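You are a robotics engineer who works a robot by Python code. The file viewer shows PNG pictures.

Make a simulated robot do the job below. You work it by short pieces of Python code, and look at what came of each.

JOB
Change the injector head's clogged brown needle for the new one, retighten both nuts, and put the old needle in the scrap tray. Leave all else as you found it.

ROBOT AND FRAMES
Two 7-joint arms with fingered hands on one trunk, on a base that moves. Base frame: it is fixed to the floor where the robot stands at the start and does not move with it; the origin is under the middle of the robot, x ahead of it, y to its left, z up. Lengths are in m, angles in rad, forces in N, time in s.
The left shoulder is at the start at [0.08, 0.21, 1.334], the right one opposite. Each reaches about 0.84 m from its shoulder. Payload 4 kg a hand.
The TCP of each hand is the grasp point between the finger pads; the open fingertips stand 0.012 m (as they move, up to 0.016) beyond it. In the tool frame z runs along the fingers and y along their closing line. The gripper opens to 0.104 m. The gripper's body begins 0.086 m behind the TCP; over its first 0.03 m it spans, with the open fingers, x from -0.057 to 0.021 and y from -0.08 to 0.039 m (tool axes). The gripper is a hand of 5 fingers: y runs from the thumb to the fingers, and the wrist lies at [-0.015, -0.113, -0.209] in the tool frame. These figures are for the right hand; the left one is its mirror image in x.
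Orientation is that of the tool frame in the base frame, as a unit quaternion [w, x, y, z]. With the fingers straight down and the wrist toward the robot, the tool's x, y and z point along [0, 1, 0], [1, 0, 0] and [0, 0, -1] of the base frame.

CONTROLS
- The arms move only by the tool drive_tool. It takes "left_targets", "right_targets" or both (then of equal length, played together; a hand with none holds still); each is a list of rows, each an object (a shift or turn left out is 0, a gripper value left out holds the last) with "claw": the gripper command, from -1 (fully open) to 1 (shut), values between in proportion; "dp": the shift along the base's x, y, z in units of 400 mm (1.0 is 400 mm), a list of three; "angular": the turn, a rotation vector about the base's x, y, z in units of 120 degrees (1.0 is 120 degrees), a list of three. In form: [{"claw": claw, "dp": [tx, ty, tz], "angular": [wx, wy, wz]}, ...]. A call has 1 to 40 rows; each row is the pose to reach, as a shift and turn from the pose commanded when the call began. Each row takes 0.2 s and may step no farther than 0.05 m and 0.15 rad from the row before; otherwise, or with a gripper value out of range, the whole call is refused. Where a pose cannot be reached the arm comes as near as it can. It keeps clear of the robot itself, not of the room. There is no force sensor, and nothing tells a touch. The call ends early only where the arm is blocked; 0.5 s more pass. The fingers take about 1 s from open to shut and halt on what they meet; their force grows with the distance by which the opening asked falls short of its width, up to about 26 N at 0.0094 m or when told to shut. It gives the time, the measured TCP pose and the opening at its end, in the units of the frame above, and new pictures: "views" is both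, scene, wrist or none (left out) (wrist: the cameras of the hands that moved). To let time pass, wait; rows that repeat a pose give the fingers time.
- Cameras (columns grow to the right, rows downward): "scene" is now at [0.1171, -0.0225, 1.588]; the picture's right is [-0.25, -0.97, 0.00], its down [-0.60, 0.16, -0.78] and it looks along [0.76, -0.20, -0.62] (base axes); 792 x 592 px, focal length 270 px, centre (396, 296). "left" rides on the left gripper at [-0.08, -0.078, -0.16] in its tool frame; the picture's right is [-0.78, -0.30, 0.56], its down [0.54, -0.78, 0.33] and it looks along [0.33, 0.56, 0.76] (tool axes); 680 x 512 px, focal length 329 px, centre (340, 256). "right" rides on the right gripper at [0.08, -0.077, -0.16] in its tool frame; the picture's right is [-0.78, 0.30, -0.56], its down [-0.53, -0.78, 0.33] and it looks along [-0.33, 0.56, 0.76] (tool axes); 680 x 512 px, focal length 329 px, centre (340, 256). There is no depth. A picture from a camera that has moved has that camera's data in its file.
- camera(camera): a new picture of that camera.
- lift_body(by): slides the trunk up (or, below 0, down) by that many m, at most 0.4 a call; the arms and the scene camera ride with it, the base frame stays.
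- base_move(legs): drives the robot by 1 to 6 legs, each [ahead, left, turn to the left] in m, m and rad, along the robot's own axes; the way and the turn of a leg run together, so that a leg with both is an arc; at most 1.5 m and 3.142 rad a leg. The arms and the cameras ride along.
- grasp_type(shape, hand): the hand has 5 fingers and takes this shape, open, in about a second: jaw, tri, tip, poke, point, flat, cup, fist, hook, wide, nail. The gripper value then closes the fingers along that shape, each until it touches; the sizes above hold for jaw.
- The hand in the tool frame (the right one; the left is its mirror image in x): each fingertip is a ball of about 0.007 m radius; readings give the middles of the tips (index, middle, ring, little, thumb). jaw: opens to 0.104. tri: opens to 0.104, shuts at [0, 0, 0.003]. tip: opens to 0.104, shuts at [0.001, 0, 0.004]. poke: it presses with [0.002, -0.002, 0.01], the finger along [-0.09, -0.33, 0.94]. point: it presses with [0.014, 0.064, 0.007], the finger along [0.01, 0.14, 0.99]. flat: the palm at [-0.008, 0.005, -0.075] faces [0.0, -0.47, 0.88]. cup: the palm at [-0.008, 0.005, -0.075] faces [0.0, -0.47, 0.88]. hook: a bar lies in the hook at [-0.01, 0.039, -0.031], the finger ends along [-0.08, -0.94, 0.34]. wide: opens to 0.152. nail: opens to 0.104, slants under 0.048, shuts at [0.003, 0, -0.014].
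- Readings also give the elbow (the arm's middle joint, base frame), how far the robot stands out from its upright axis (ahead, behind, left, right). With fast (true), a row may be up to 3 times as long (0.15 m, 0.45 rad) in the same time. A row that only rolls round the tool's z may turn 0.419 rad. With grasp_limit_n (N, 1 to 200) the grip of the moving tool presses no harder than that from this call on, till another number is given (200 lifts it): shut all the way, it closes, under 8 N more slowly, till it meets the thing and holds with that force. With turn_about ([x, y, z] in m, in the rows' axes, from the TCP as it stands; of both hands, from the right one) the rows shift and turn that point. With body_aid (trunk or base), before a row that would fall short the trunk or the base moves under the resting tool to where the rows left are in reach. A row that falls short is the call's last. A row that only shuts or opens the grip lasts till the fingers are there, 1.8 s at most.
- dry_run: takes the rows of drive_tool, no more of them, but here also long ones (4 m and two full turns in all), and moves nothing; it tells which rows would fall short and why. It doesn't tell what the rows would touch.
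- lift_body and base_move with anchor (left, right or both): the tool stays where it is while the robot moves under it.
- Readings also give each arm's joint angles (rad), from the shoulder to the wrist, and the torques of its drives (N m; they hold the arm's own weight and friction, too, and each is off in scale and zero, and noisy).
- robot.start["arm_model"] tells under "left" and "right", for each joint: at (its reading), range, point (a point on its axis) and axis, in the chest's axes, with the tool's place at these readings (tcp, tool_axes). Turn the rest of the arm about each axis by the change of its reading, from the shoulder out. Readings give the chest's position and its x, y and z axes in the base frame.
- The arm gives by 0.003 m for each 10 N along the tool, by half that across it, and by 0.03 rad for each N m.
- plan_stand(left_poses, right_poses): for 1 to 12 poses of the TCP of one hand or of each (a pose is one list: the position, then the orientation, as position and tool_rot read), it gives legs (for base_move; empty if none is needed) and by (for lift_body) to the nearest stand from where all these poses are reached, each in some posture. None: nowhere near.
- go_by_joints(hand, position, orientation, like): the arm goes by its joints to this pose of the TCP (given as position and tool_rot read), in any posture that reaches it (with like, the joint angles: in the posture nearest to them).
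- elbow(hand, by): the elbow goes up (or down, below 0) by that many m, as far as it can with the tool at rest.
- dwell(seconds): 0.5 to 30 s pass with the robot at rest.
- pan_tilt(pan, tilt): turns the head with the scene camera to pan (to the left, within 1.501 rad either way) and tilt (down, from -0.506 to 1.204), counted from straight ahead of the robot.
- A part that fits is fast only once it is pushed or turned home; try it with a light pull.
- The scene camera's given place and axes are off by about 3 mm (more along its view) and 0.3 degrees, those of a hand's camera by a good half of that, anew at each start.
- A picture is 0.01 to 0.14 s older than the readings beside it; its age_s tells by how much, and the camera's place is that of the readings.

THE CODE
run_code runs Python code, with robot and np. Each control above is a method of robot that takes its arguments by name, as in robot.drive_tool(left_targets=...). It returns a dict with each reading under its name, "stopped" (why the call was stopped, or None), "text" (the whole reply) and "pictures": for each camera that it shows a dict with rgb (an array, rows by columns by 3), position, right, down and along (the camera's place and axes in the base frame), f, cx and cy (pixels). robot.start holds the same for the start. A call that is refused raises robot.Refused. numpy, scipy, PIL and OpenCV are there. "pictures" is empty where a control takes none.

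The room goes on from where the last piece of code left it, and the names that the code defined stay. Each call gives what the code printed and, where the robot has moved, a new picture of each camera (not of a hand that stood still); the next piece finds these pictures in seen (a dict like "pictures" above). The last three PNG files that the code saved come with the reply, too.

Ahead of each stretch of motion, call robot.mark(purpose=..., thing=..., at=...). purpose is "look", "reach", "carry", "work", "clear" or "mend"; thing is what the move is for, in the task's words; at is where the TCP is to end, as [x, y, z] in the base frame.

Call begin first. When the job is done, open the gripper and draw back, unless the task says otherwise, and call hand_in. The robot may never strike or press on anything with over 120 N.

Request:
begin()

```text
The code runs in /workdir/runs/start0.
time: 0.0
left_position: [0.4337, 0.1861, 1.1117]
left_tool_rot: [-0.001, 0.707, 0.707, -0.001]
left_finger_gap: 0.1035
left_shape: jaw
left_fingertips: [[-0.0053, 0.0578, 0.0029], [0.0111, 0.0586, 0.0036], [0.0276, 0.0596, -0.0006], [0.0438, 0.0573, -0.0194], [-0.0004, -0.0591, 0.0021]]
left_joint angles: [-0.04, 0.424, 0.005, 2.196, -0.026, -1.974, 0.017]
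left_joint torques: [-0.27, 7.07, 0.31, 3.09, -0.07, 0.77, -0.02]
left_elbow: [0.1859, 0.2033, 1.051]
right_position: [0.5, -0.2177, 1.1448]
right_tool_rot: [-0.001, 0.707, 0.708, 0.0]
right_finger_gap: 0.1035
right_shape: jaw
right_fingertips: [[0.0057, 0.0579, 0.003], [-0.0103, 0.0594, 0.0046], [-0.0285, 0.059, 0.0], [-0.0434, 0.0572, -0.0197], [-0.0002, -0.0592, 0.0017]]
right_joint angles: [0.775, 0.922, -0.894, 1.946, 0.606, -1.787, 0.51]
right_joint torques: [-0.04, 8.35, 3.14, 1.79, -0.28, 0.96, -0.05]
right_elbow: [0.2364, -0.3812, 1.1426]
trunk travel left (down, up): [-0.709, 0.131]
robot x, y, heading: [0.0016, 0.0011, -0.001]
stands out: [0.576, 0.27, 0.277, 0.457]
chest position: [0.0021, -0.0004, 1.3339]
chest axes: [[1.0, 0.0, -0.0023], [0.0, 1.0, 0.0004], [0.0023, -0.0004, 1.0]]
head pan, tilt: [-0.255, 0.667]
at 0 s; pictures: scene, right, left
```

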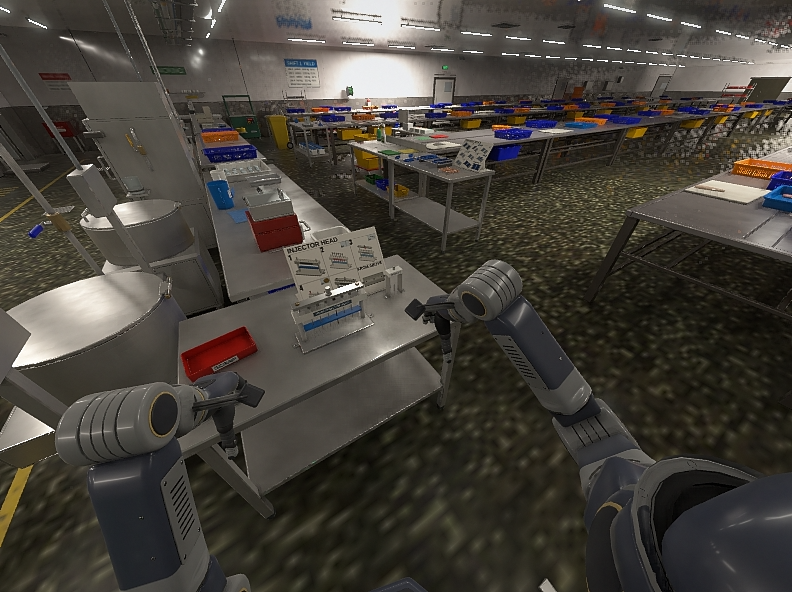

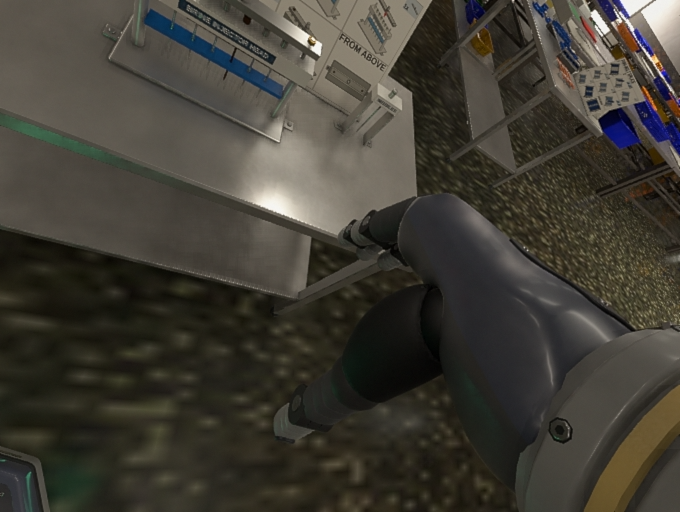

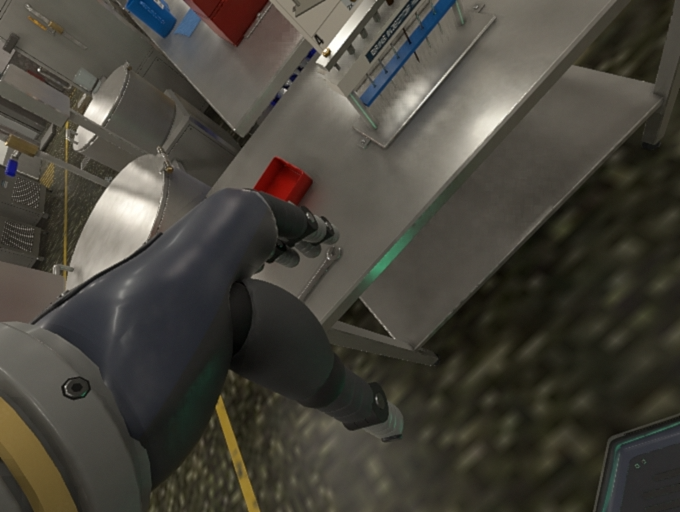

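```python
from PIL import Image
import cv2, json
print(robot.start.keys())
P=robot.start['pictures']
for k,v in P.items():
    print(k,{a:(b if a!='rgb' else b.shape) for a,b in v.items()})
def crop(p,box,s,name):
    im=Image.fromarray(p['rgb']).crop(box); im=im.resize((int(im.width*s),int(im.height*s)),Image.LANCZOS); im.save(name)
crop(P['scene'],(260,210,430,370),6,'a.png')
crop(P['right'],(90,0,430,170),4,'b.png')
crop(P['left'],(260,0,520,170),4,'c.png')
print(json.dumps(robot.start['arm_model'],default=str))
```

```text
dict_keys(['stopped', 'text', 'time', 'left_position', 'left_tool_rot', 'left_finger_gap', 'left_shape', 'left_fingertips', 'left_joint angles', 'left_joint torques', 'left_elbow', 'right_position', 'right_tool_rot', 'right_finger_gap', 'right_shape', 'right_fingertips', 'right_joint angles', 'right_joint torques', 'right_elbow', 'trunk travel left (down, up)', 'robot x, y, heading', 'stands out', 'chest position', 'chest axes', 'head pan, tilt', 'pictures', 'arm_model'])
scene {'position': array([ 0.1171, -0.0225,  1.588 ]), 'right': array([-2.528e-01, -9.675e-01,  2.000e-04]), 'down': array([-0.5996,  0.1566, -0.7848]), 'along': array([ 0.7593, -0.1985, -0.6197]), 'f': 269.9, 'cx': 396.0, 'cy': 296.0, 'age_s': 0.038, 'rgb': (592, 792, 3)}
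right {'position': array([ 0.4207, -0.1373,  1.3056]), 'right': array([ 0.296 , -0.7768,  0.5559]), 'down': array([-0.7782, -0.5336, -0.3313]), 'along': array([ 0.554 , -0.3345, -0.7624]), 'f': 329.2, 'cx': 340.0, 'cy': 256.0, 'age_s': 0.014, 'rgb': (512, 680, 3)}
left {'position': array([0.3567, 0.1058, 1.2732]), 'right': array([-0.2984, -0.7753, -0.5566]), 'down': array([-0.7762,  0.5366, -0.3312]), 'along': array([ 0.5554,  0.3332, -0.7619]), 'f': 329.2, 'cx': 340.0, 'cy': 256.0, 'age_s': 0.036, 'rgb': (512, 680, 3)}
{"left": {"at": [-0.04084, 0.42412, 0.00489, 2.1965, -0.02566, -1.97362, 0.0178], "range": [[-1.8675, 1.8675], [-1.15192, 2.16421], [-2.56563, 2.56563], [0.03491, 2.56563], [-2.86234, 2.86234], [-2.00713, 2.00713], [-3.00197, 3.00197]], "point": [[0.0767, 0.2106, 0.0702], [0.0769, 0.2106, 0.0002], [0.1141, 0.2091, -0.0818], [0.1827, 0.2061, -0.2812], [0.2129, 0.2052, -0.1879], [0.3139, 0.2019, -0.0108], [0.3563, 0.2019, -0.0665]], "axis": [[-0.0023, 0.0004, 1.0], [-0.0408, -0.9992, 0.0004], [-0.4132, 0.0172, 0.9105], [-0.0365, -0.9993, 0.0023], [-0.4955, 0.016, -0.8685], [-0.0142, -0.9998, -0.0104], [-0.6047, 0.0004, 0.7964]], "slides": [false, false, false, false, false, false, false], "tcp": [0.4282, 0.1868, -0.2196], "tool_axes": [[0.0, 1.0, -0.0004], [1.0, 0.0, 0.0036], [0.0036, -0.0004, -1.0]]}, "right": {"at": [0.77545, 0.92084, -0.89431, 1.94534, 0.60633, -1.78774, 0.50876], "range": [[-1.8675, 1.8675], [-1.15192, 2.16421], [-2.56563, 2.56563], [0.03491, 2.56563], [-2.86234, 2.86234], [-2.00713, 2.00713], [-3.00197, 3.00197]], "point": [[0.0767, -0.2094, 0.0704], [0.0769, -0.2094, 0.0004], [0.1282, -0.2596, -0.0539], [0.2316, -0.3825, -0.1907], [0.2678, -0.3286, -0.1172], [0.38, -0.2316, 0.0228], [0.4223, -0.2316, -0.033]], "axis": [[0.0023, -0.0004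, -1.0], [-0.7001, -0.7141, -0.0013], [0.5699, -0.5576, -0.6035], [-0.1028, -0.7771, 0.621], [0.5502, 0.4757, 0.6863], [0.3878, -0.8734, 0.2944], [0.6037, -0.0006, -0.7972]], "slides": [false, false, false, false, false, false, false], "tcp": [0.494, -0.2167, -0.1862], "tool_axes": [[0.0006, 1.0, -0.0004], [1.0, -0.0006, 0.0024], [0.0024, -0.0004, -1.0]]}}
at 0 s; pictures: a.png, b.png, c.png
```

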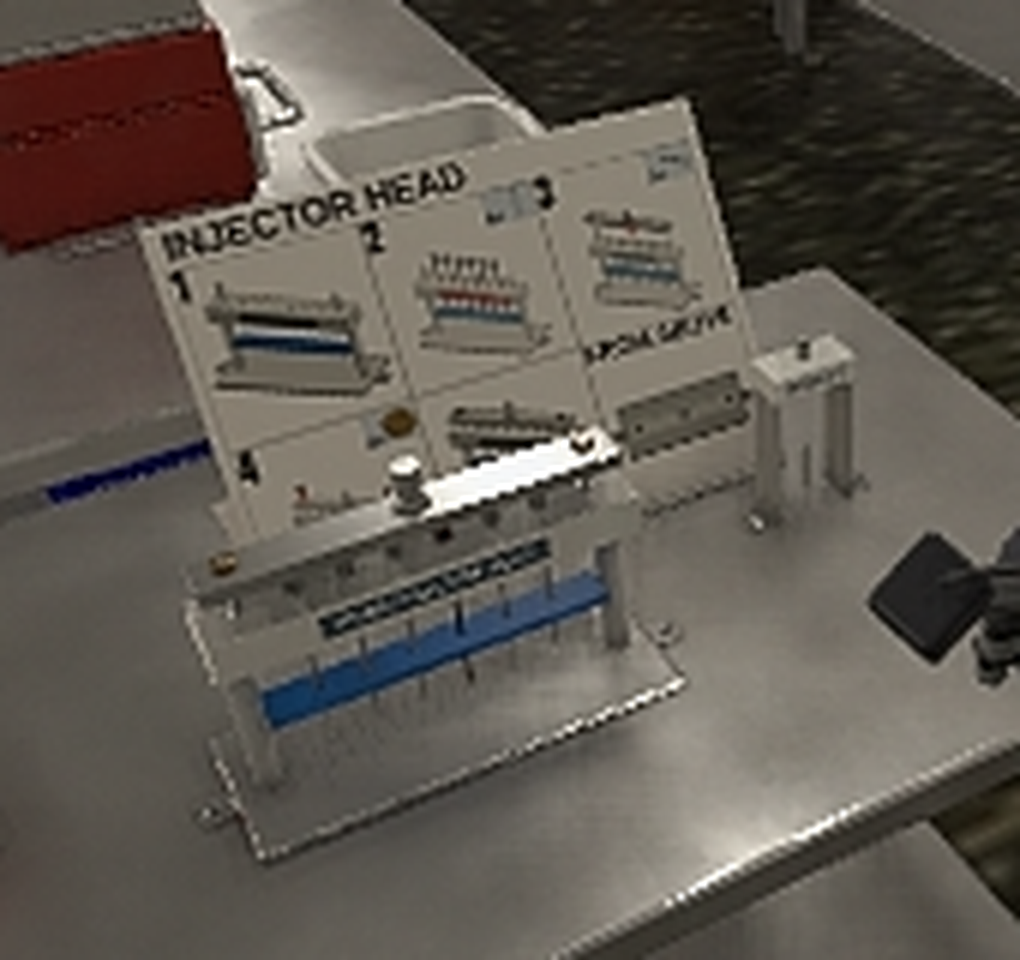

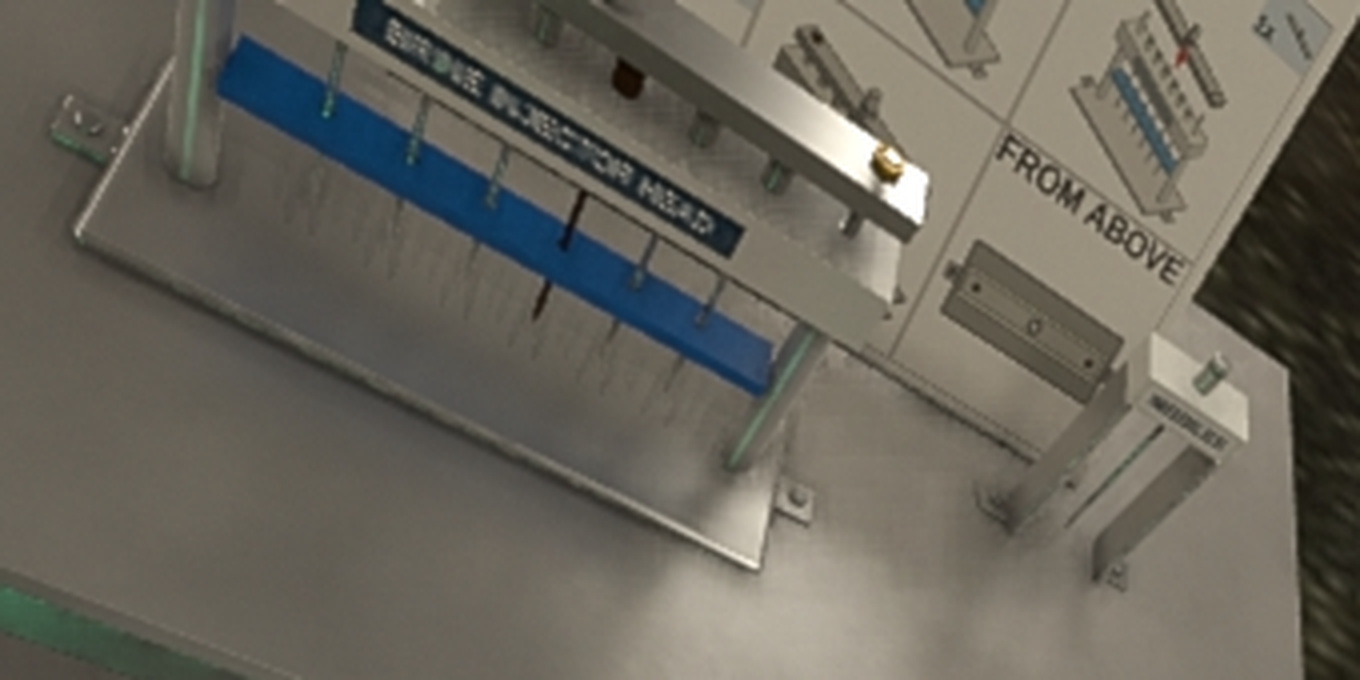

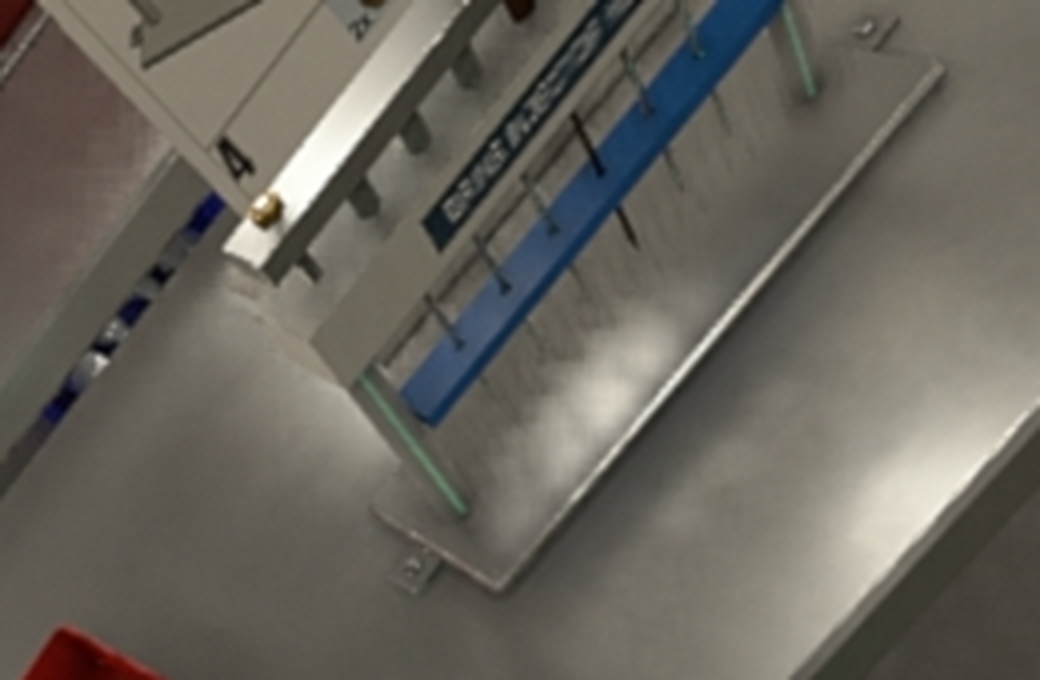

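```python
def ray(p,u,v):
    d=p['along']+p['right']*(u-p['cx'])/p['f']+p['down']*(v-p['cy'])/p['f']
    return np.array(p['position']),d/np.linalg.norm(d)
def tri(*obs):
    A=np.zeros((3,3));b=np.zeros(3);R=[]
    for p,u,v in obs:
        o,d=ray(p,u,v);M=np.eye(3)-np.outer(d,d);A+=M;b+=M@o;R.append((o,M))
    x=np.linalg.solve(A,b)
    return x,[round(float(np.linalg.norm(M@(x-o))),4) for o,M in R]
def proj(p,X):
    d=np.array(X)-p['position'];z=d@p['along']
    return np.array([p['cx']+p['f']*(d@p['right'])/z,p['cy']+p['f']*(d@p['down'])/z])
def onz(p,u,v,z):
    o,d=ray(p,u,v);return o+d*(z-o[2])/d[2]
np.set_printoptions(precision=4,suppress=True,linewidth=150)
S,Rr,Ll=P['scene'],P['right'],P['left']
s=lambda u,v:(S,260+u/6,210+v/6)
r=lambda u,v:(Rr,90+u/4,v/4)
l=lambda u,v:(Ll,260+u/4,v/4)
print('nutL',tri(s(222,562),l(265,208)))
print('nutR',tri(s(582,441),r(887,162)))
print('base FL',tri(s(265,857),r(78,236),l(499,590)))
print('base FR',tri(s(684,684),r(758,568),l(940,67)))
print('brown tip',tri(s(472,683),r(536,319),l(636,246)))
print('brown at blue',tri(s(460,633),r(565,247),l(602,175)))
print('brown hub',tri(s(443,538),r(627,85),l(520,10)))
print('new hub top',tri(s(804,344),r(1217,360)))
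print('new tip',tri(s(808,486),r(1067,527)))
crop(Ll,(230,140,400,340),5,'a.png')
crop(S,(160,300,330,470),6,'b.png')
```

```text
nutL (array([0.861 , 0.1212, 1.0164]), [0.0006, 0.0006])
nutR (array([ 0.9643, -0.0924,  0.9915]), [0.0037, 0.0037])
base FL (array([0.8407, 0.1388, 0.8089]), [0.0077, 0.0028, 0.005])
base FR (array([ 0.9181, -0.1389,  0.8169]), [0.0084, 0.004, 0.0057])
brown tip (array([0.9353, 0.0002, 0.8369]), [0.0092, 0.0048, 0.0054])
brown at blue (array([0.9381, 0.0008, 0.8774]), [0.0078, 0.0047, 0.0038])
brown hub (array([0.9361, 0.001 , 0.9589]), [0.0076, 0.0048, 0.0045])
new hub top (array([ 1.0208, -0.2522,  1.0011]), [0.0019, 0.0019])
new tip (array([ 1.0348, -0.2582,  0.8702]), [0.0026, 0.0026])
at 0 s; pictures: a.png, b.png
```

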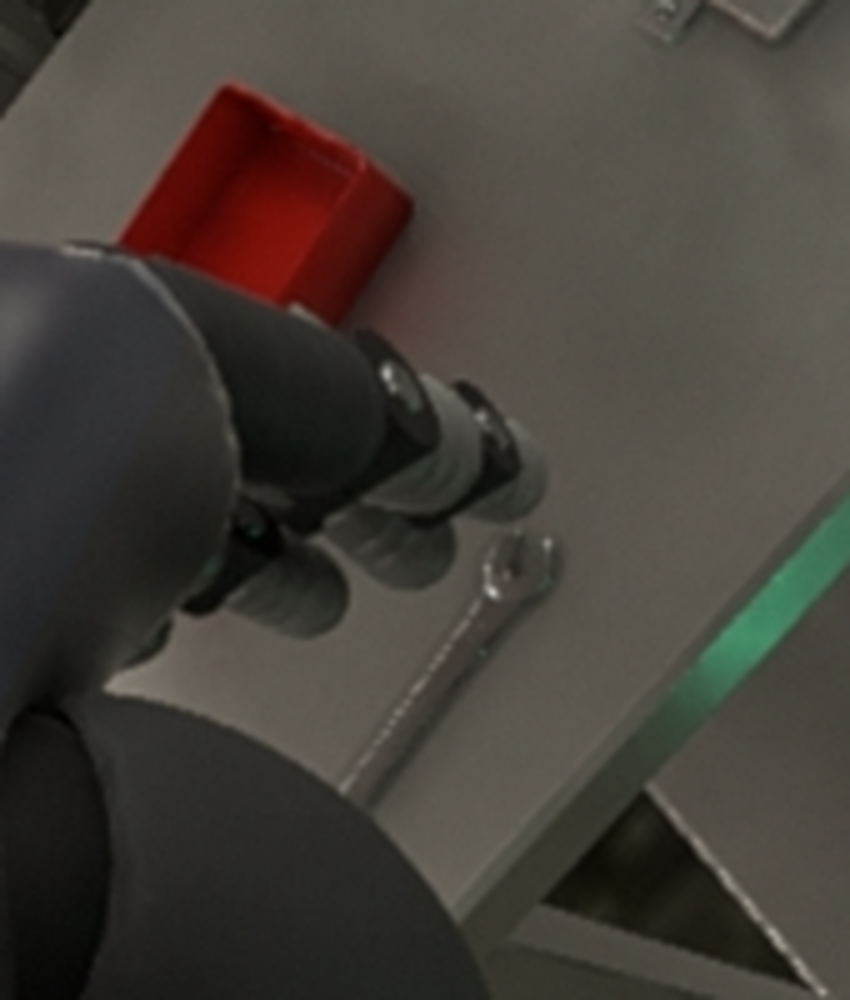

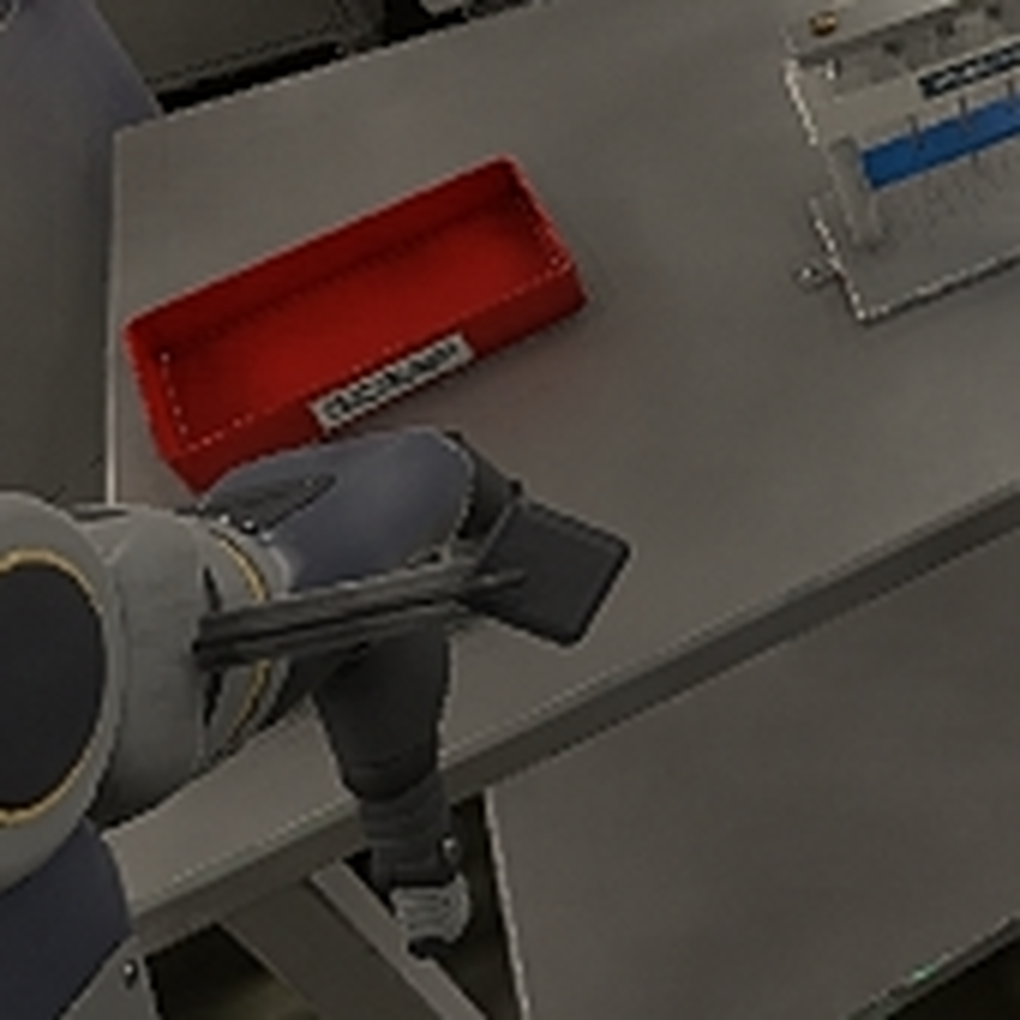

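```python
for z in (0.80,0.82):
    print(z)
    for n,(p,u,v) in dict(FRc=(S,456,312),F1=(S,183,439),F2=(S,300,386),BRc=(S,397,255),BLc=(S,179,322),RF=(Rr,0,112),RF2=(Rr,330,236),RBR=(Rr,412,92),LF=(Ll,326,318),LF2=(Ll,615,0),span=(Ll,334,253),span2=(Ll,302,299),tray=(S,257,350),tray2=(S,193,382)).items():
        print(n,onz(p,u,v,z))
print('BR',tri((S,397,255),(Rr,412,92)))
print('tray corner',tri((S,160+585/6,300+298/6),(Ll,230+413/5,140+205/5)))
print('tray corner top',tri((S,160+505/6,300+158/6),(Ll,230+230/5,140+84/5)))
print('tabL',tri((S,260+212/6,210+818/6),(Ll,260+413/4,570/4),(Rr,90+85/4,122/4)))
print('tabR',tri((S,260+667/6,210+632/6),(Ll,260+870/4,28/4),(Rr,90+797/4,498/4)))
print('tabL',tri((Ll,260+413/4,570/4),(Rr,90+85/4,122/4)))
print('tabR',tri((Ll,260+870/4,28/4),(Rr,90+797/4,498/4)))
print(tri(r(78,236),l(499,590)),tri(r(758,568),l(940,67)),tri(r(536,319),l(636,246)),tri(r(565,247),l(602,175)))
```

```text
0.8
FRc [ 0.9067 -0.5007  0.8   ]
F1 [0.6049 0.4705 0.8   ]
F2 [0.6975 0.1544 0.8   ]
BRc [ 1.4545 -0.3781  0.8   ]
BLc [1.1423 0.6511 0.8   ]
RF [0.6705 0.1602 0.8   ]
RF2 [ 0.8152 -0.3228  0.8   ]
RBR [ 1.4902 -0.3908  0.8   ]
LF [0.6061 0.382  0.8   ]
LF2 [ 0.8008 -0.2514  0.8   ]
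span [0.7156 0.3222 0.8   ]
span2 [0.6687 0.4205 0.8   ]
tray [0.8977 0.3134 0.8   ]
tray2 [0.8041 0.5021 0.8   ]
0.82
FRc [ 0.8867 -0.4886  0.82  ]
F1 [0.5925 0.458  0.82  ]
F2 [0.6828 0.1499 0.82  ]
BRc [ 1.4206 -0.3691  0.82  ]
BLc [1.1163 0.634  0.82  ]
RF [0.6606 0.1484 0.82  ]
RF2 [ 0.7996 -0.3154  0.82  ]
RBR [ 1.4479 -0.3808  0.82  ]
LF [0.5955 0.3703 0.82  ]
LF2 [ 0.782  -0.2363  0.82  ]
span [0.7004 0.3131 0.82  ]
span2 [0.6555 0.4072 0.82  ]
tray [0.8779 0.3048 0.82  ]
tray2 [0.7866 0.4887 0.82  ]
BR (array([ 1.3221, -0.3469,  0.8787]), [0.0041, 0.0041])
tray corner (array([0.8027, 0.2694, 0.8965]), [0.0013, 0.0013])
tray corner top (array([0.923 , 0.3248, 0.9036]), [0.0036, 0.0036])
tabL (array([0.8854, 0.1694, 0.8116]), [0.0127, 0.0067, 0.0062])
tabR (array([ 0.9708, -0.136 ,  0.8193]), [0.0085, 0.0044, 0.0049])
tabL (array([0.8924, 0.1681, 0.8133]), [0.0007, 0.0007])
tabR (array([ 0.9827, -0.1383,  0.8152]), [0.0005, 0.0005])
(array([0.8435, 0.1377, 0.8113]), [0.0013, 0.0013]) (array([ 0.9276, -0.1413,  0.814 ]), [0.002, 0.002]) (array([ 0.9456, -0.0009,  0.8343]), [0.0014, 0.0014]) (array([ 0.9472, -0.0009,  0.8749]), [0.0008, 0.0008])
at 0 s; pictures: none, as the robot has not moved
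```

```python
from scipy.spatial.transform import Rotation as Rot
from scipy.optimize import least_squares
AM=robot.start['arm_model']
def q2R(q): return Rot.from_quat([q[1],q[2],q[3],q[0]]).as_matrix()
def R2q(R):
    q=Rot.from_matrix(R).as_quat(); return [float(q[3]),float(q[0]),float(q[1]),float(q[2])]
def rv(v): return Rot.from_rotvec(v).as_matrix()
def Rz(a): return rv([0,0,a])
def rod(a,t):
    K=np.array([[0,-a[2],a[1]],[a[2],0,-a[0]],[-a[1],a[0],0]]);return np.eye(3)+np.sin(t)*K+(1-np.cos(t))*K@K
MD={h:dict(at=np.array(AM[h]['at']),rng=np.array(AM[h]['range']),pt=np.array(AM[h]['point']),ax=np.array([np.array(a)/np.linalg.norm(a) for a in AM[h]['axis']]),tcp=np.array(AM[h]['tcp']),R=np.array(AM[h]['tool_axes']).T) for h in AM}
def fk(h,q,full=False):
    m=MD[h];R=np.eye(3);t=np.zeros(3);pts=[];axs=[]
    for i in range(7):
        pts.append(R@m['pt'][i]+t);axs.append(R@m['ax'][i])
        Ri=rod(m['ax'][i],q[i]-m['at'][i]);t=t+R@(m['pt'][i]-Ri@m['pt'][i]);R=R@Ri
    if full: return R@m['tcp']+t,R@m['R'],np.array(pts),np.array(axs)
    return R@m['tcp']+t,R@m['R']
def ik(h,p,R,q0,it=60,marg=0.03):
    m=MD[h];q=np.array(q0,float);lo=m['rng'][:,0]+marg;hi=m['rng'][:,1]-marg
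    for k in range(it):
        pp,RR,pts,axs=fk(h,q,True)
        e=np.r_[p-pp,0.3*Rot.from_matrix(R@RR.T).as_rotvec()]
        if np.linalg.norm(e)<2e-4: return q,np.linalg.norm(e)
        J=np.r_[np.cross(axs,pp-pts).T,0.3*axs.T]
        w=np.ones(7)
        for _ in range(3):
            Jw=J*w
            dq=w*(Jw.T@np.linalg.solve(Jw@Jw.T+1e-4*np.eye(6),e))
            bad=((q+dq>hi)&(q>=hi-1e-6))|((q+dq<lo)&(q<=lo+1e-6))
            if not bad.any(): break
            w[bad]=0
        n=np.abs(dq).max()
        if n>0.3:dq*=0.3/n
        q=np.clip(q+dq,lo,hi)
    return q,np.linalg.norm(e)
RD=np.array([[0,1,0],[1,0,0],[0,0,-1.]]).T
def yawrange(h,pch,q0,Rb=RD):
    q,e=ik(h,pch,Rb,q0,200)
    if e>1e-3: return None
    out=[]
    for sg in(-1,1):
        qq=q.copy();a=0
        while abs(a)<360:
            qn,e=ik(h,pch,Rz(np.radians(a+sg*5))@Rb,qq)
            if e>1e-3 or np.abs(qn-qq).max()>0.5: break
            qq=qn;a+=sg*5
        out.append(a)
    return out
q0={h:MD[h]['at'] for h in MD}
for dz in (0,0.12):
  for x in (0.48,0.55,0.62):
    print(dz,x,[(y,yawrange('right',np.array([x,y,0.98-1.334-dz]),q0['right'])) for y in (-0.3,-0.15,0,0.12)])
```

```text
0 0.48 [(-0.3, [-205, 185]), (-0.15, [-185, 210]), (0, [-150, 210]), (0.12, [-85, 145])]
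0 0.55 [(-0.3, [-165, 125]), (-0.15, [-150, 150]), (0, [-100, 135]), (0.12, [-55, 110])]
0 0.62 [(-0.3, [-115, 80]), (-0.15, [-100, 100]), (0, [-70, 95]), (0.12, [-30, 80])]
0.12 0.48 [(-0.3, [-180, 165]), (-0.15, [-165, 190]), (0, [-110, 150]), (0.12, [-60, 120])]
0.12 0.55 [(-0.3, [-130, 95]), (-0.15, [-115, 115]), (0, [-75, 110]), (0.12, [-35, 90])]
0.12 0.62 [(-0.3, [-90, 60]), (-0.15, [-80, 75]), (0, [-45, 75]), (0.12, [-5, 50])]
at 0 s; pictures: none, as the robot has not moved
```

```python
th=0.293; d=np.array([0.413,-0.113])
M=np.array([[np.sin(th)/th,-(1-np.cos(th))/th],[(1-np.cos(th))/th,np.sin(th)/th]])
a,b=np.linalg.solve(M,d);print(a,b)
robot.mark(purpose='reach',thing='injector head',at=[0.955,-0.176,1.145])
o=robot.base_move(legs=[[float(a),float(b),th]])
print(o['text'])
ST=o
S1=o['pictures']['scene']
robot.mark(purpose='look',thing='injector head and its card',at=o['right_position'].tolist() if hasattr(o['right_position'],'tolist') else o['right_position'])
o=robot.pan_tilt(pan=0.08,tilt=0.85)
S2=o['pictures']['scene'];ST=o
R2=robot.camera(camera='right')['pictures']['right'];L2=robot.camera(camera='left')['pictures']['left']
crop(S2,(330,170,560,370),5,'a.png')
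```

```text
0.39348662738051954 -0.17269492952542062
time: 3.3
left_position: [0.7712, 0.1854, 1.1124]
left_tool_rot: [-0.002, 0.598, 0.801, -0.001]
left_finger_gap: 0.1035
left_shape: jaw
left_fingertips: [[-0.0053, 0.0578, 0.0029], [0.0111, 0.0586, 0.0036], [0.0276, 0.0596, -0.0006], [0.0438, 0.0573, -0.0194], [-0.0004, -0.0591, 0.0021]]
left_joint angles: [-0.04, 0.424, 0.005, 2.196, -0.026, -1.974, 0.017]
left_joint torques: [-0.42, 6.95, 0.56, 3.46, -0.1, 0.68, -0.04]
left_elbow: [0.5279, 0.1342, 1.0549]
right_position: [0.9502, -0.1836, 1.1447]
right_tool_rot: [-0.002, 0.599, 0.801, -0.002]
right_finger_gap: 0.1035
right_shape: jaw
right_fingertips: [[0.0057, 0.0579, 0.003], [-0.0103, 0.0594, 0.0046], [-0.0285, 0.059, 0.0], [-0.0434, 0.0572, -0.0197], [-0.0002, -0.0592, 0.0017]]
right_joint angles: [0.775, 0.922, -0.894, 1.944, 0.607, -1.787, 0.508]
right_joint torques: [0.12, 8.14, 3.15, 1.86, -0.29, 0.89, -0.01]
right_elbow: [0.7429, -0.416, 1.1433]
trunk travel left (down, up): [-0.709, 0.131]
robot x, y, heading: [0.4058, -0.1136, 0.286]
stands out: [0.577, 0.27, 0.276, 0.457]
chest position: [0.4125, -0.1145, 1.3342]
chest axes: [[0.959, 0.2834, -0.0031], [-0.2834, 0.959, 0.0007], [0.0031, 0.0002, 1.0]]
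head pan, tilt: [-0.255, 0.667]
at 4 s; pictures: scene, right, left, a.png
```

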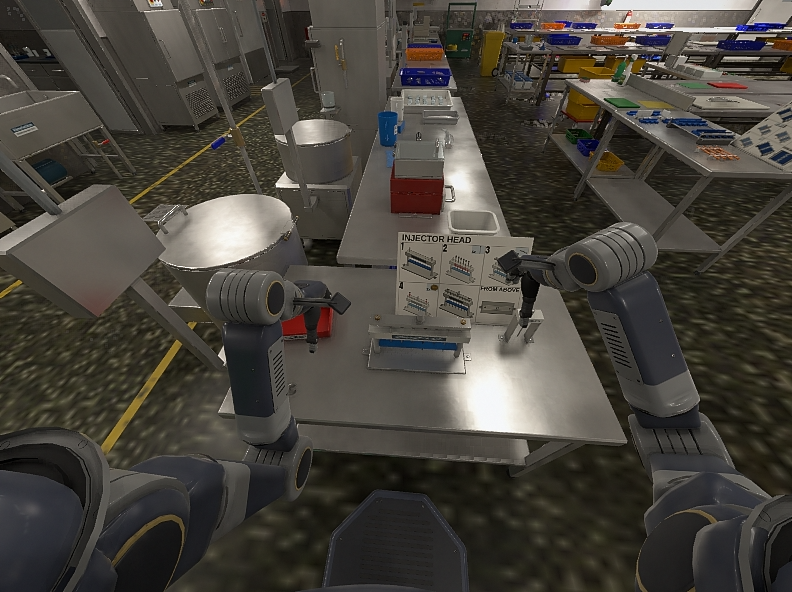

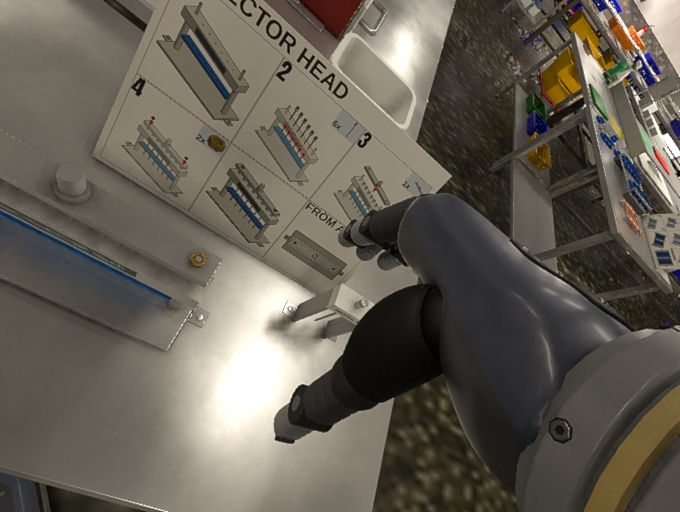

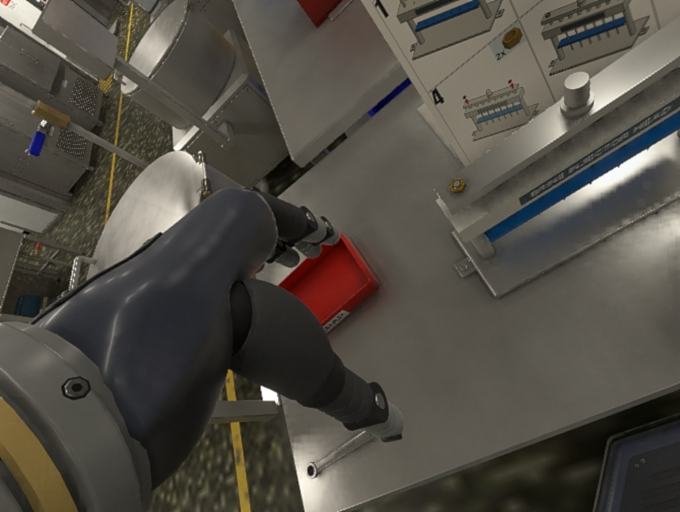

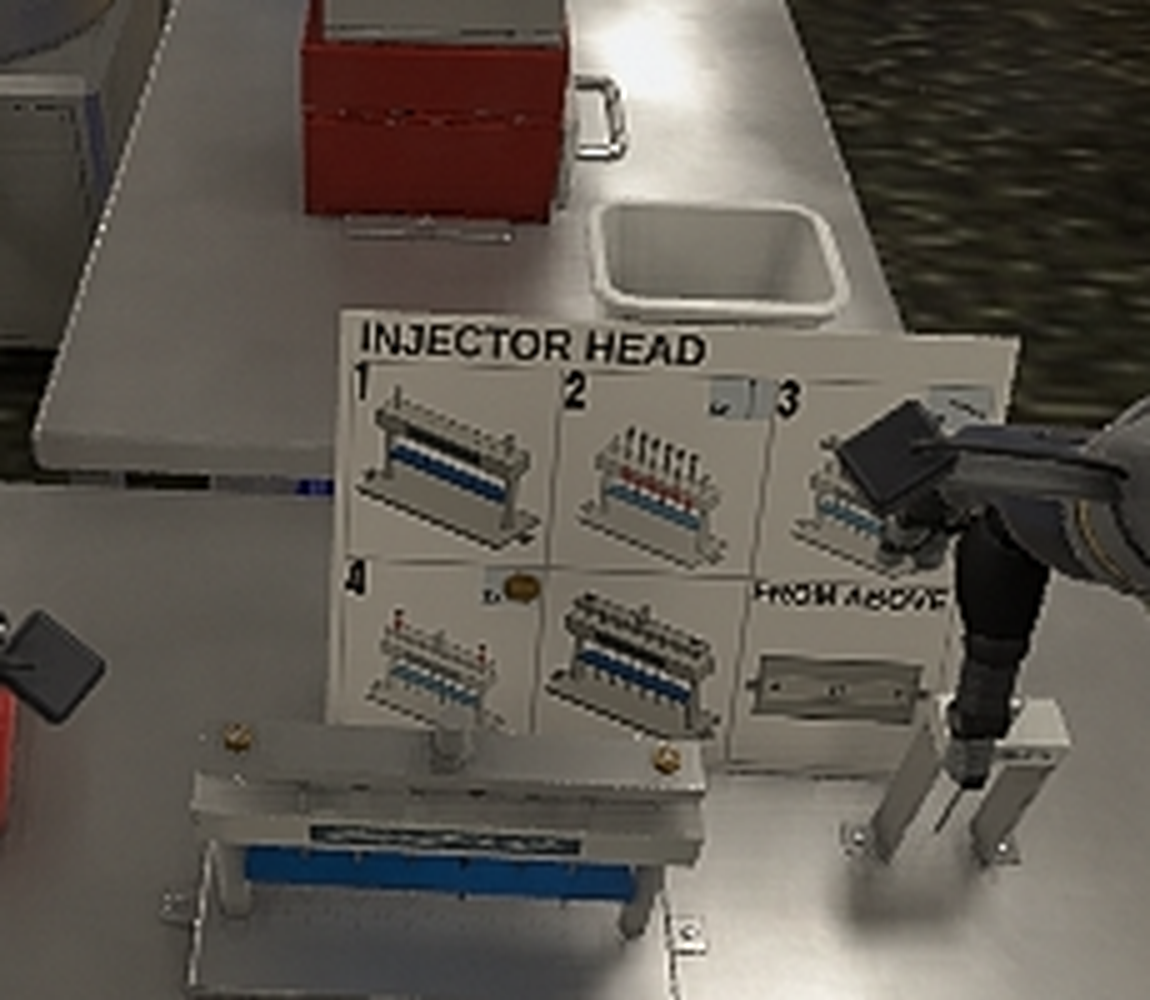

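```python
def grid(p,box,s,name,step=10,marks=(),gamma=1.0):
    from PIL import ImageDraw
    x0,y0,x1,y1=[int(round(b)) for b in box]
    arr=p['rgb'] if isinstance(p,dict) else p
    if gamma!=1: arr=(255*(arr/255.)**gamma).astype(np.uint8)
    im=Image.fromarray(arr).crop((x0,y0,x1,y1)); im=im.resize((int(im.width*s),int(im.height*s)),Image.BICUBIC)
    d=ImageDraw.Draw(im)
    for x in range((x0//step+1)*step,x1,step):
        X=(x-x0)*s; d.line([(X,0),(X,8)],fill=(255,255,0)); d.text((X+2,8),str(x),fill=(255,255,0))
    for y in range((y0//step+1)*step,y1,step):
        Y=(y-y0)*s; d.line([(0,Y),(8,Y)],fill=(255,255,0)); d.text((10,Y-4),str(y),fill=(255,255,0))
    for m in marks:
        m=np.array(m)
        if m.ndim==1:
            X,Y=(m[0]-x0)*s,(m[1]-y0)*s; d.line([(X-5,Y),(X+5,Y)],fill=(255,0,255)); d.line([(X,Y-5),(X,Y+5)],fill=(255,0,255))
        else:
            d.line([((a-x0)*s,(b-y0)*s) for a,b in m],fill=(0,255,255))
    if name: im.save(name)
    return im
def hcat(ims,name):
    W=sum(i.width for i in ims)+5*(len(ims)-1);H=max(i.height for i in ims);o=Image.new('RGB',(W,H));x=0
    for i in ims:o.paste(i,(x,0));x+=i.width+5
    o.save(name);return o
def avgpic(cam,n=6):
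    ps=[robot.camera(camera=cam)['pictures'][cam] for _ in range(n)]
    p=dict(ps[0]);p['rgb']=np.mean([q['rgb'].astype(float) for q in ps],0).round().astype(np.uint8)
    print(cam,'pose spread',np.ptp([q['position'] for q in ps],axis=0),'img diff',np.abs(ps[0]['rgb'].astype(float)-ps[1]['rgb']).mean())
    return p
R2=avgpic('right');L2=avgpic('left');S2=avgpic('scene')
grid(R2,(90,0,440,300),3.6,'a.png',20)
hcat([grid(R2,(168,230,228,290),11,None),grid(L2,(428,156,488,216),11,None)],'b.png')
hcat([grid(L2,(295,400,405,490),7,None),grid(R2,(270,270,390,350),6,None)],'c.png')
```

```text
right pose spread [0. 0. 0.] img diff 3.788357843137255
left pose spread [0. 0. 0.] img diff 3.0974810431985293
scene pose spread [0. 0. 0.] img diff 0.7990504709254709
at 4 s; pictures: a.png, b.png, c.png
```

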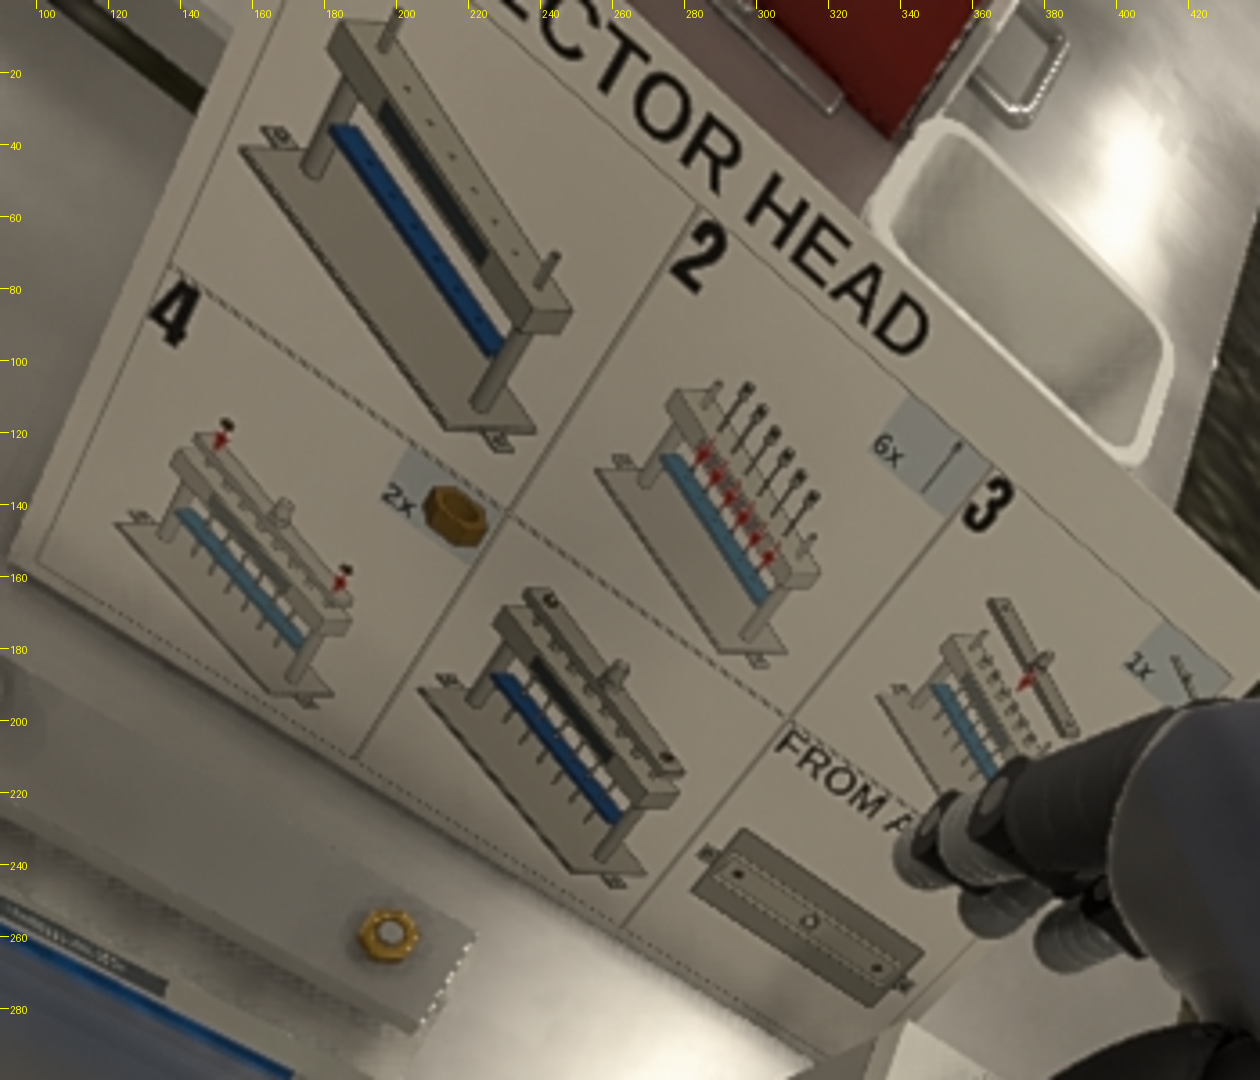

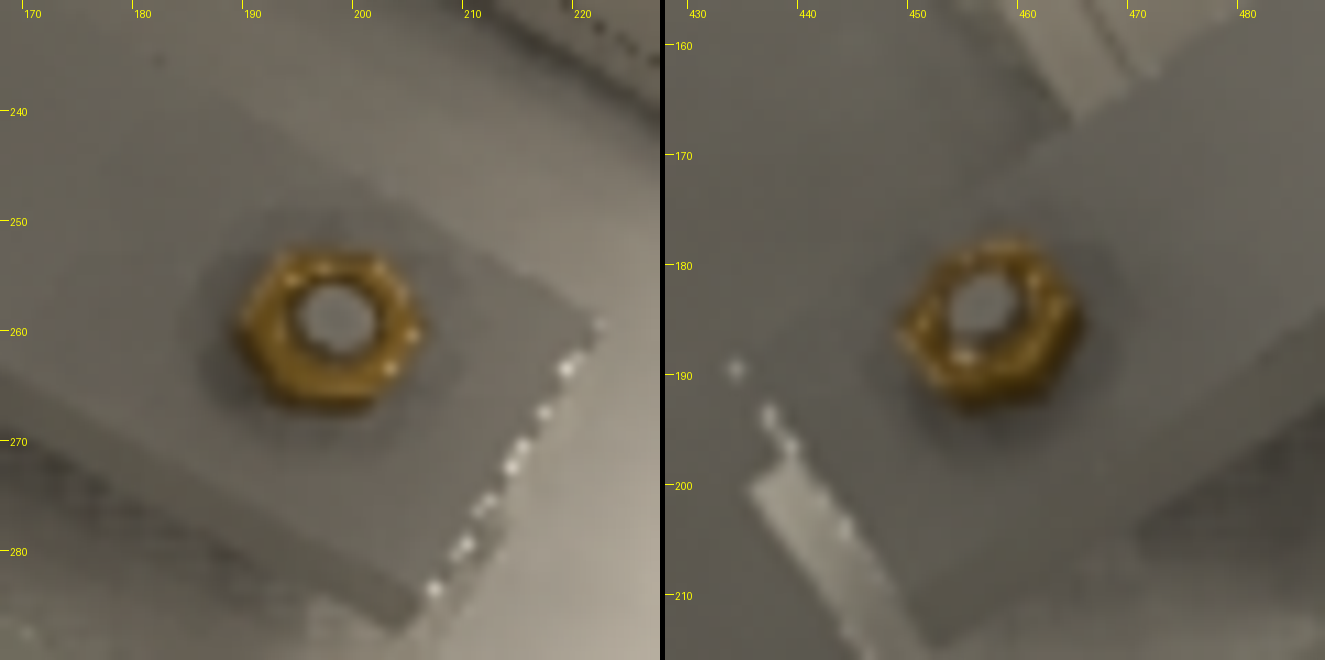

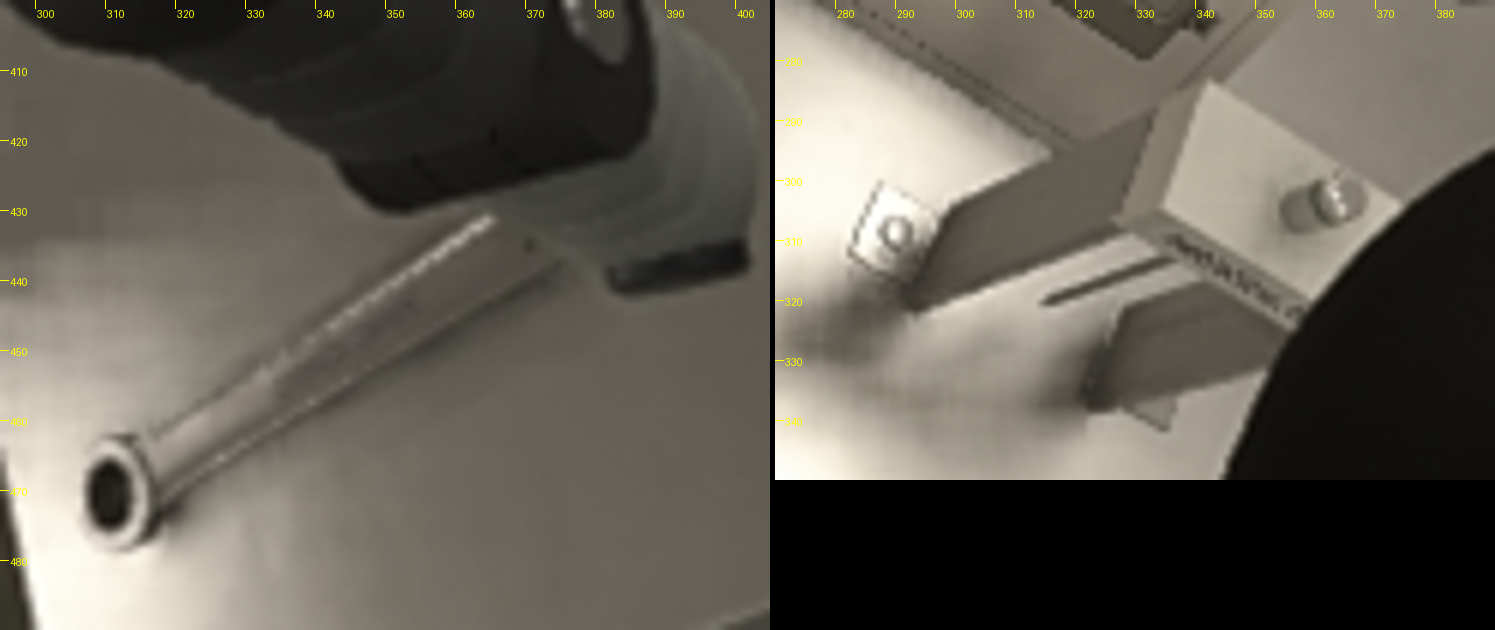

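```python
def camR(p):
    R=np.array([p['right'],p['down'],p['along']]).T
    u,_,vt=np.linalg.svd(R);return u@vt
def tool(o,h): return np.array(o[h+'_position']),q2R(o[h+'_tool_rot'])
for h,ps in (('right',[(robot.start,Rr),(ST,R2)]),('left',[(robot.start,Ll),(ST,L2)])):
    for o_,p in ps:
        t,R=tool(o_,h);print(h,R.T@(p['position']-t),Rot.from_matrix(R.T@camR(p)).as_rotvec(), o_[h+'_tool_rot'])
print(ST['text'])
grid(S2,(360,295,480,380),10,'a.png')
hcat([grid(R2,(40,150,110,220),9,None),grid(L2,(545,60,615,130),9,None)],'b.png')
hcat([grid(R2,(140,270,230,360),7.5,None),grid(L2,(425,190,535,310),6.5,None)],'c.png')
```

```text
right [ 0.0807 -0.0794 -0.1606] [-0.6762  0.6705  2.5088] [-0.001, 0.707, 0.708, 0.0]
right [ 0.082  -0.0781 -0.1584] [-0.6725  0.6741  2.5065] [-0.002, 0.599, 0.801, -0.002]
left [-0.0803 -0.0775 -0.1613] [-0.6737 -0.6739 -2.5043] [-0.001, 0.707, 0.707, -0.001]
left [-0.0797 -0.077  -0.1602] [-0.6719 -0.6745 -2.5059] [-0.002, 0.598, 0.801, 0.0]
time: 4.5
left_position: [0.7711, 0.1847, 1.1124]
left_tool_rot: [-0.002, 0.598, 0.801, 0.0]
left_finger_gap: 0.1035
left_shape: jaw
left_fingertips: [[-0.0053, 0.0578, 0.0029], [0.0111, 0.0586, 0.0036], [0.0276, 0.0596, -0.0006], [0.0438, 0.0573, -0.0194], [-0.0004, -0.0591, 0.0021]]
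left_joint angles: [-0.04, 0.424, 0.005, 2.197, -0.026, -1.974, 0.017]
left_joint torques: [-0.02, 7.06, 0.42, 3.4, -0.07, 0.78, -0.04]
left_elbow: [0.5279, 0.1342, 1.0549]
right_position: [0.949, -0.1851, 1.1462]
right_tool_rot: [-0.002, 0.599, 0.801, -0.002]
right_finger_gap: 0.1035
right_shape: jaw
right_fingertips: [[0.0057, 0.0579, 0.003], [-0.0103, 0.0594, 0.0046], [-0.0285, 0.059, 0.0], [-0.0434, 0.0572, -0.0197], [-0.0002, -0.0592, 0.0017]]
right_joint angles: [0.777, 0.922, -0.894, 1.944, 0.607, -1.789, 0.508]
right_joint torques: [-0.05, 7.92, 3.16, 1.58, -0.27, 0.99, -0.05]
right_elbow: [0.7404, -0.418, 1.1447]
trunk travel left (down, up): [-0.709, 0.131]
robot x, y, heading: [0.4059, -0.1136, 0.286]
stands out: [0.575, 0.27, 0.277, 0.457]
chest position: [0.4116, -0.1166, 1.3337]
chest axes: [[0.959, 0.2834, -0.0024], [-0.2834, 0.959, 0.0005], [0.0024, 0.0002, 1.0]]
head pan, tilt: [0.079, 0.85]
at 4 s; pictures: a.png, b.png, c.png
```

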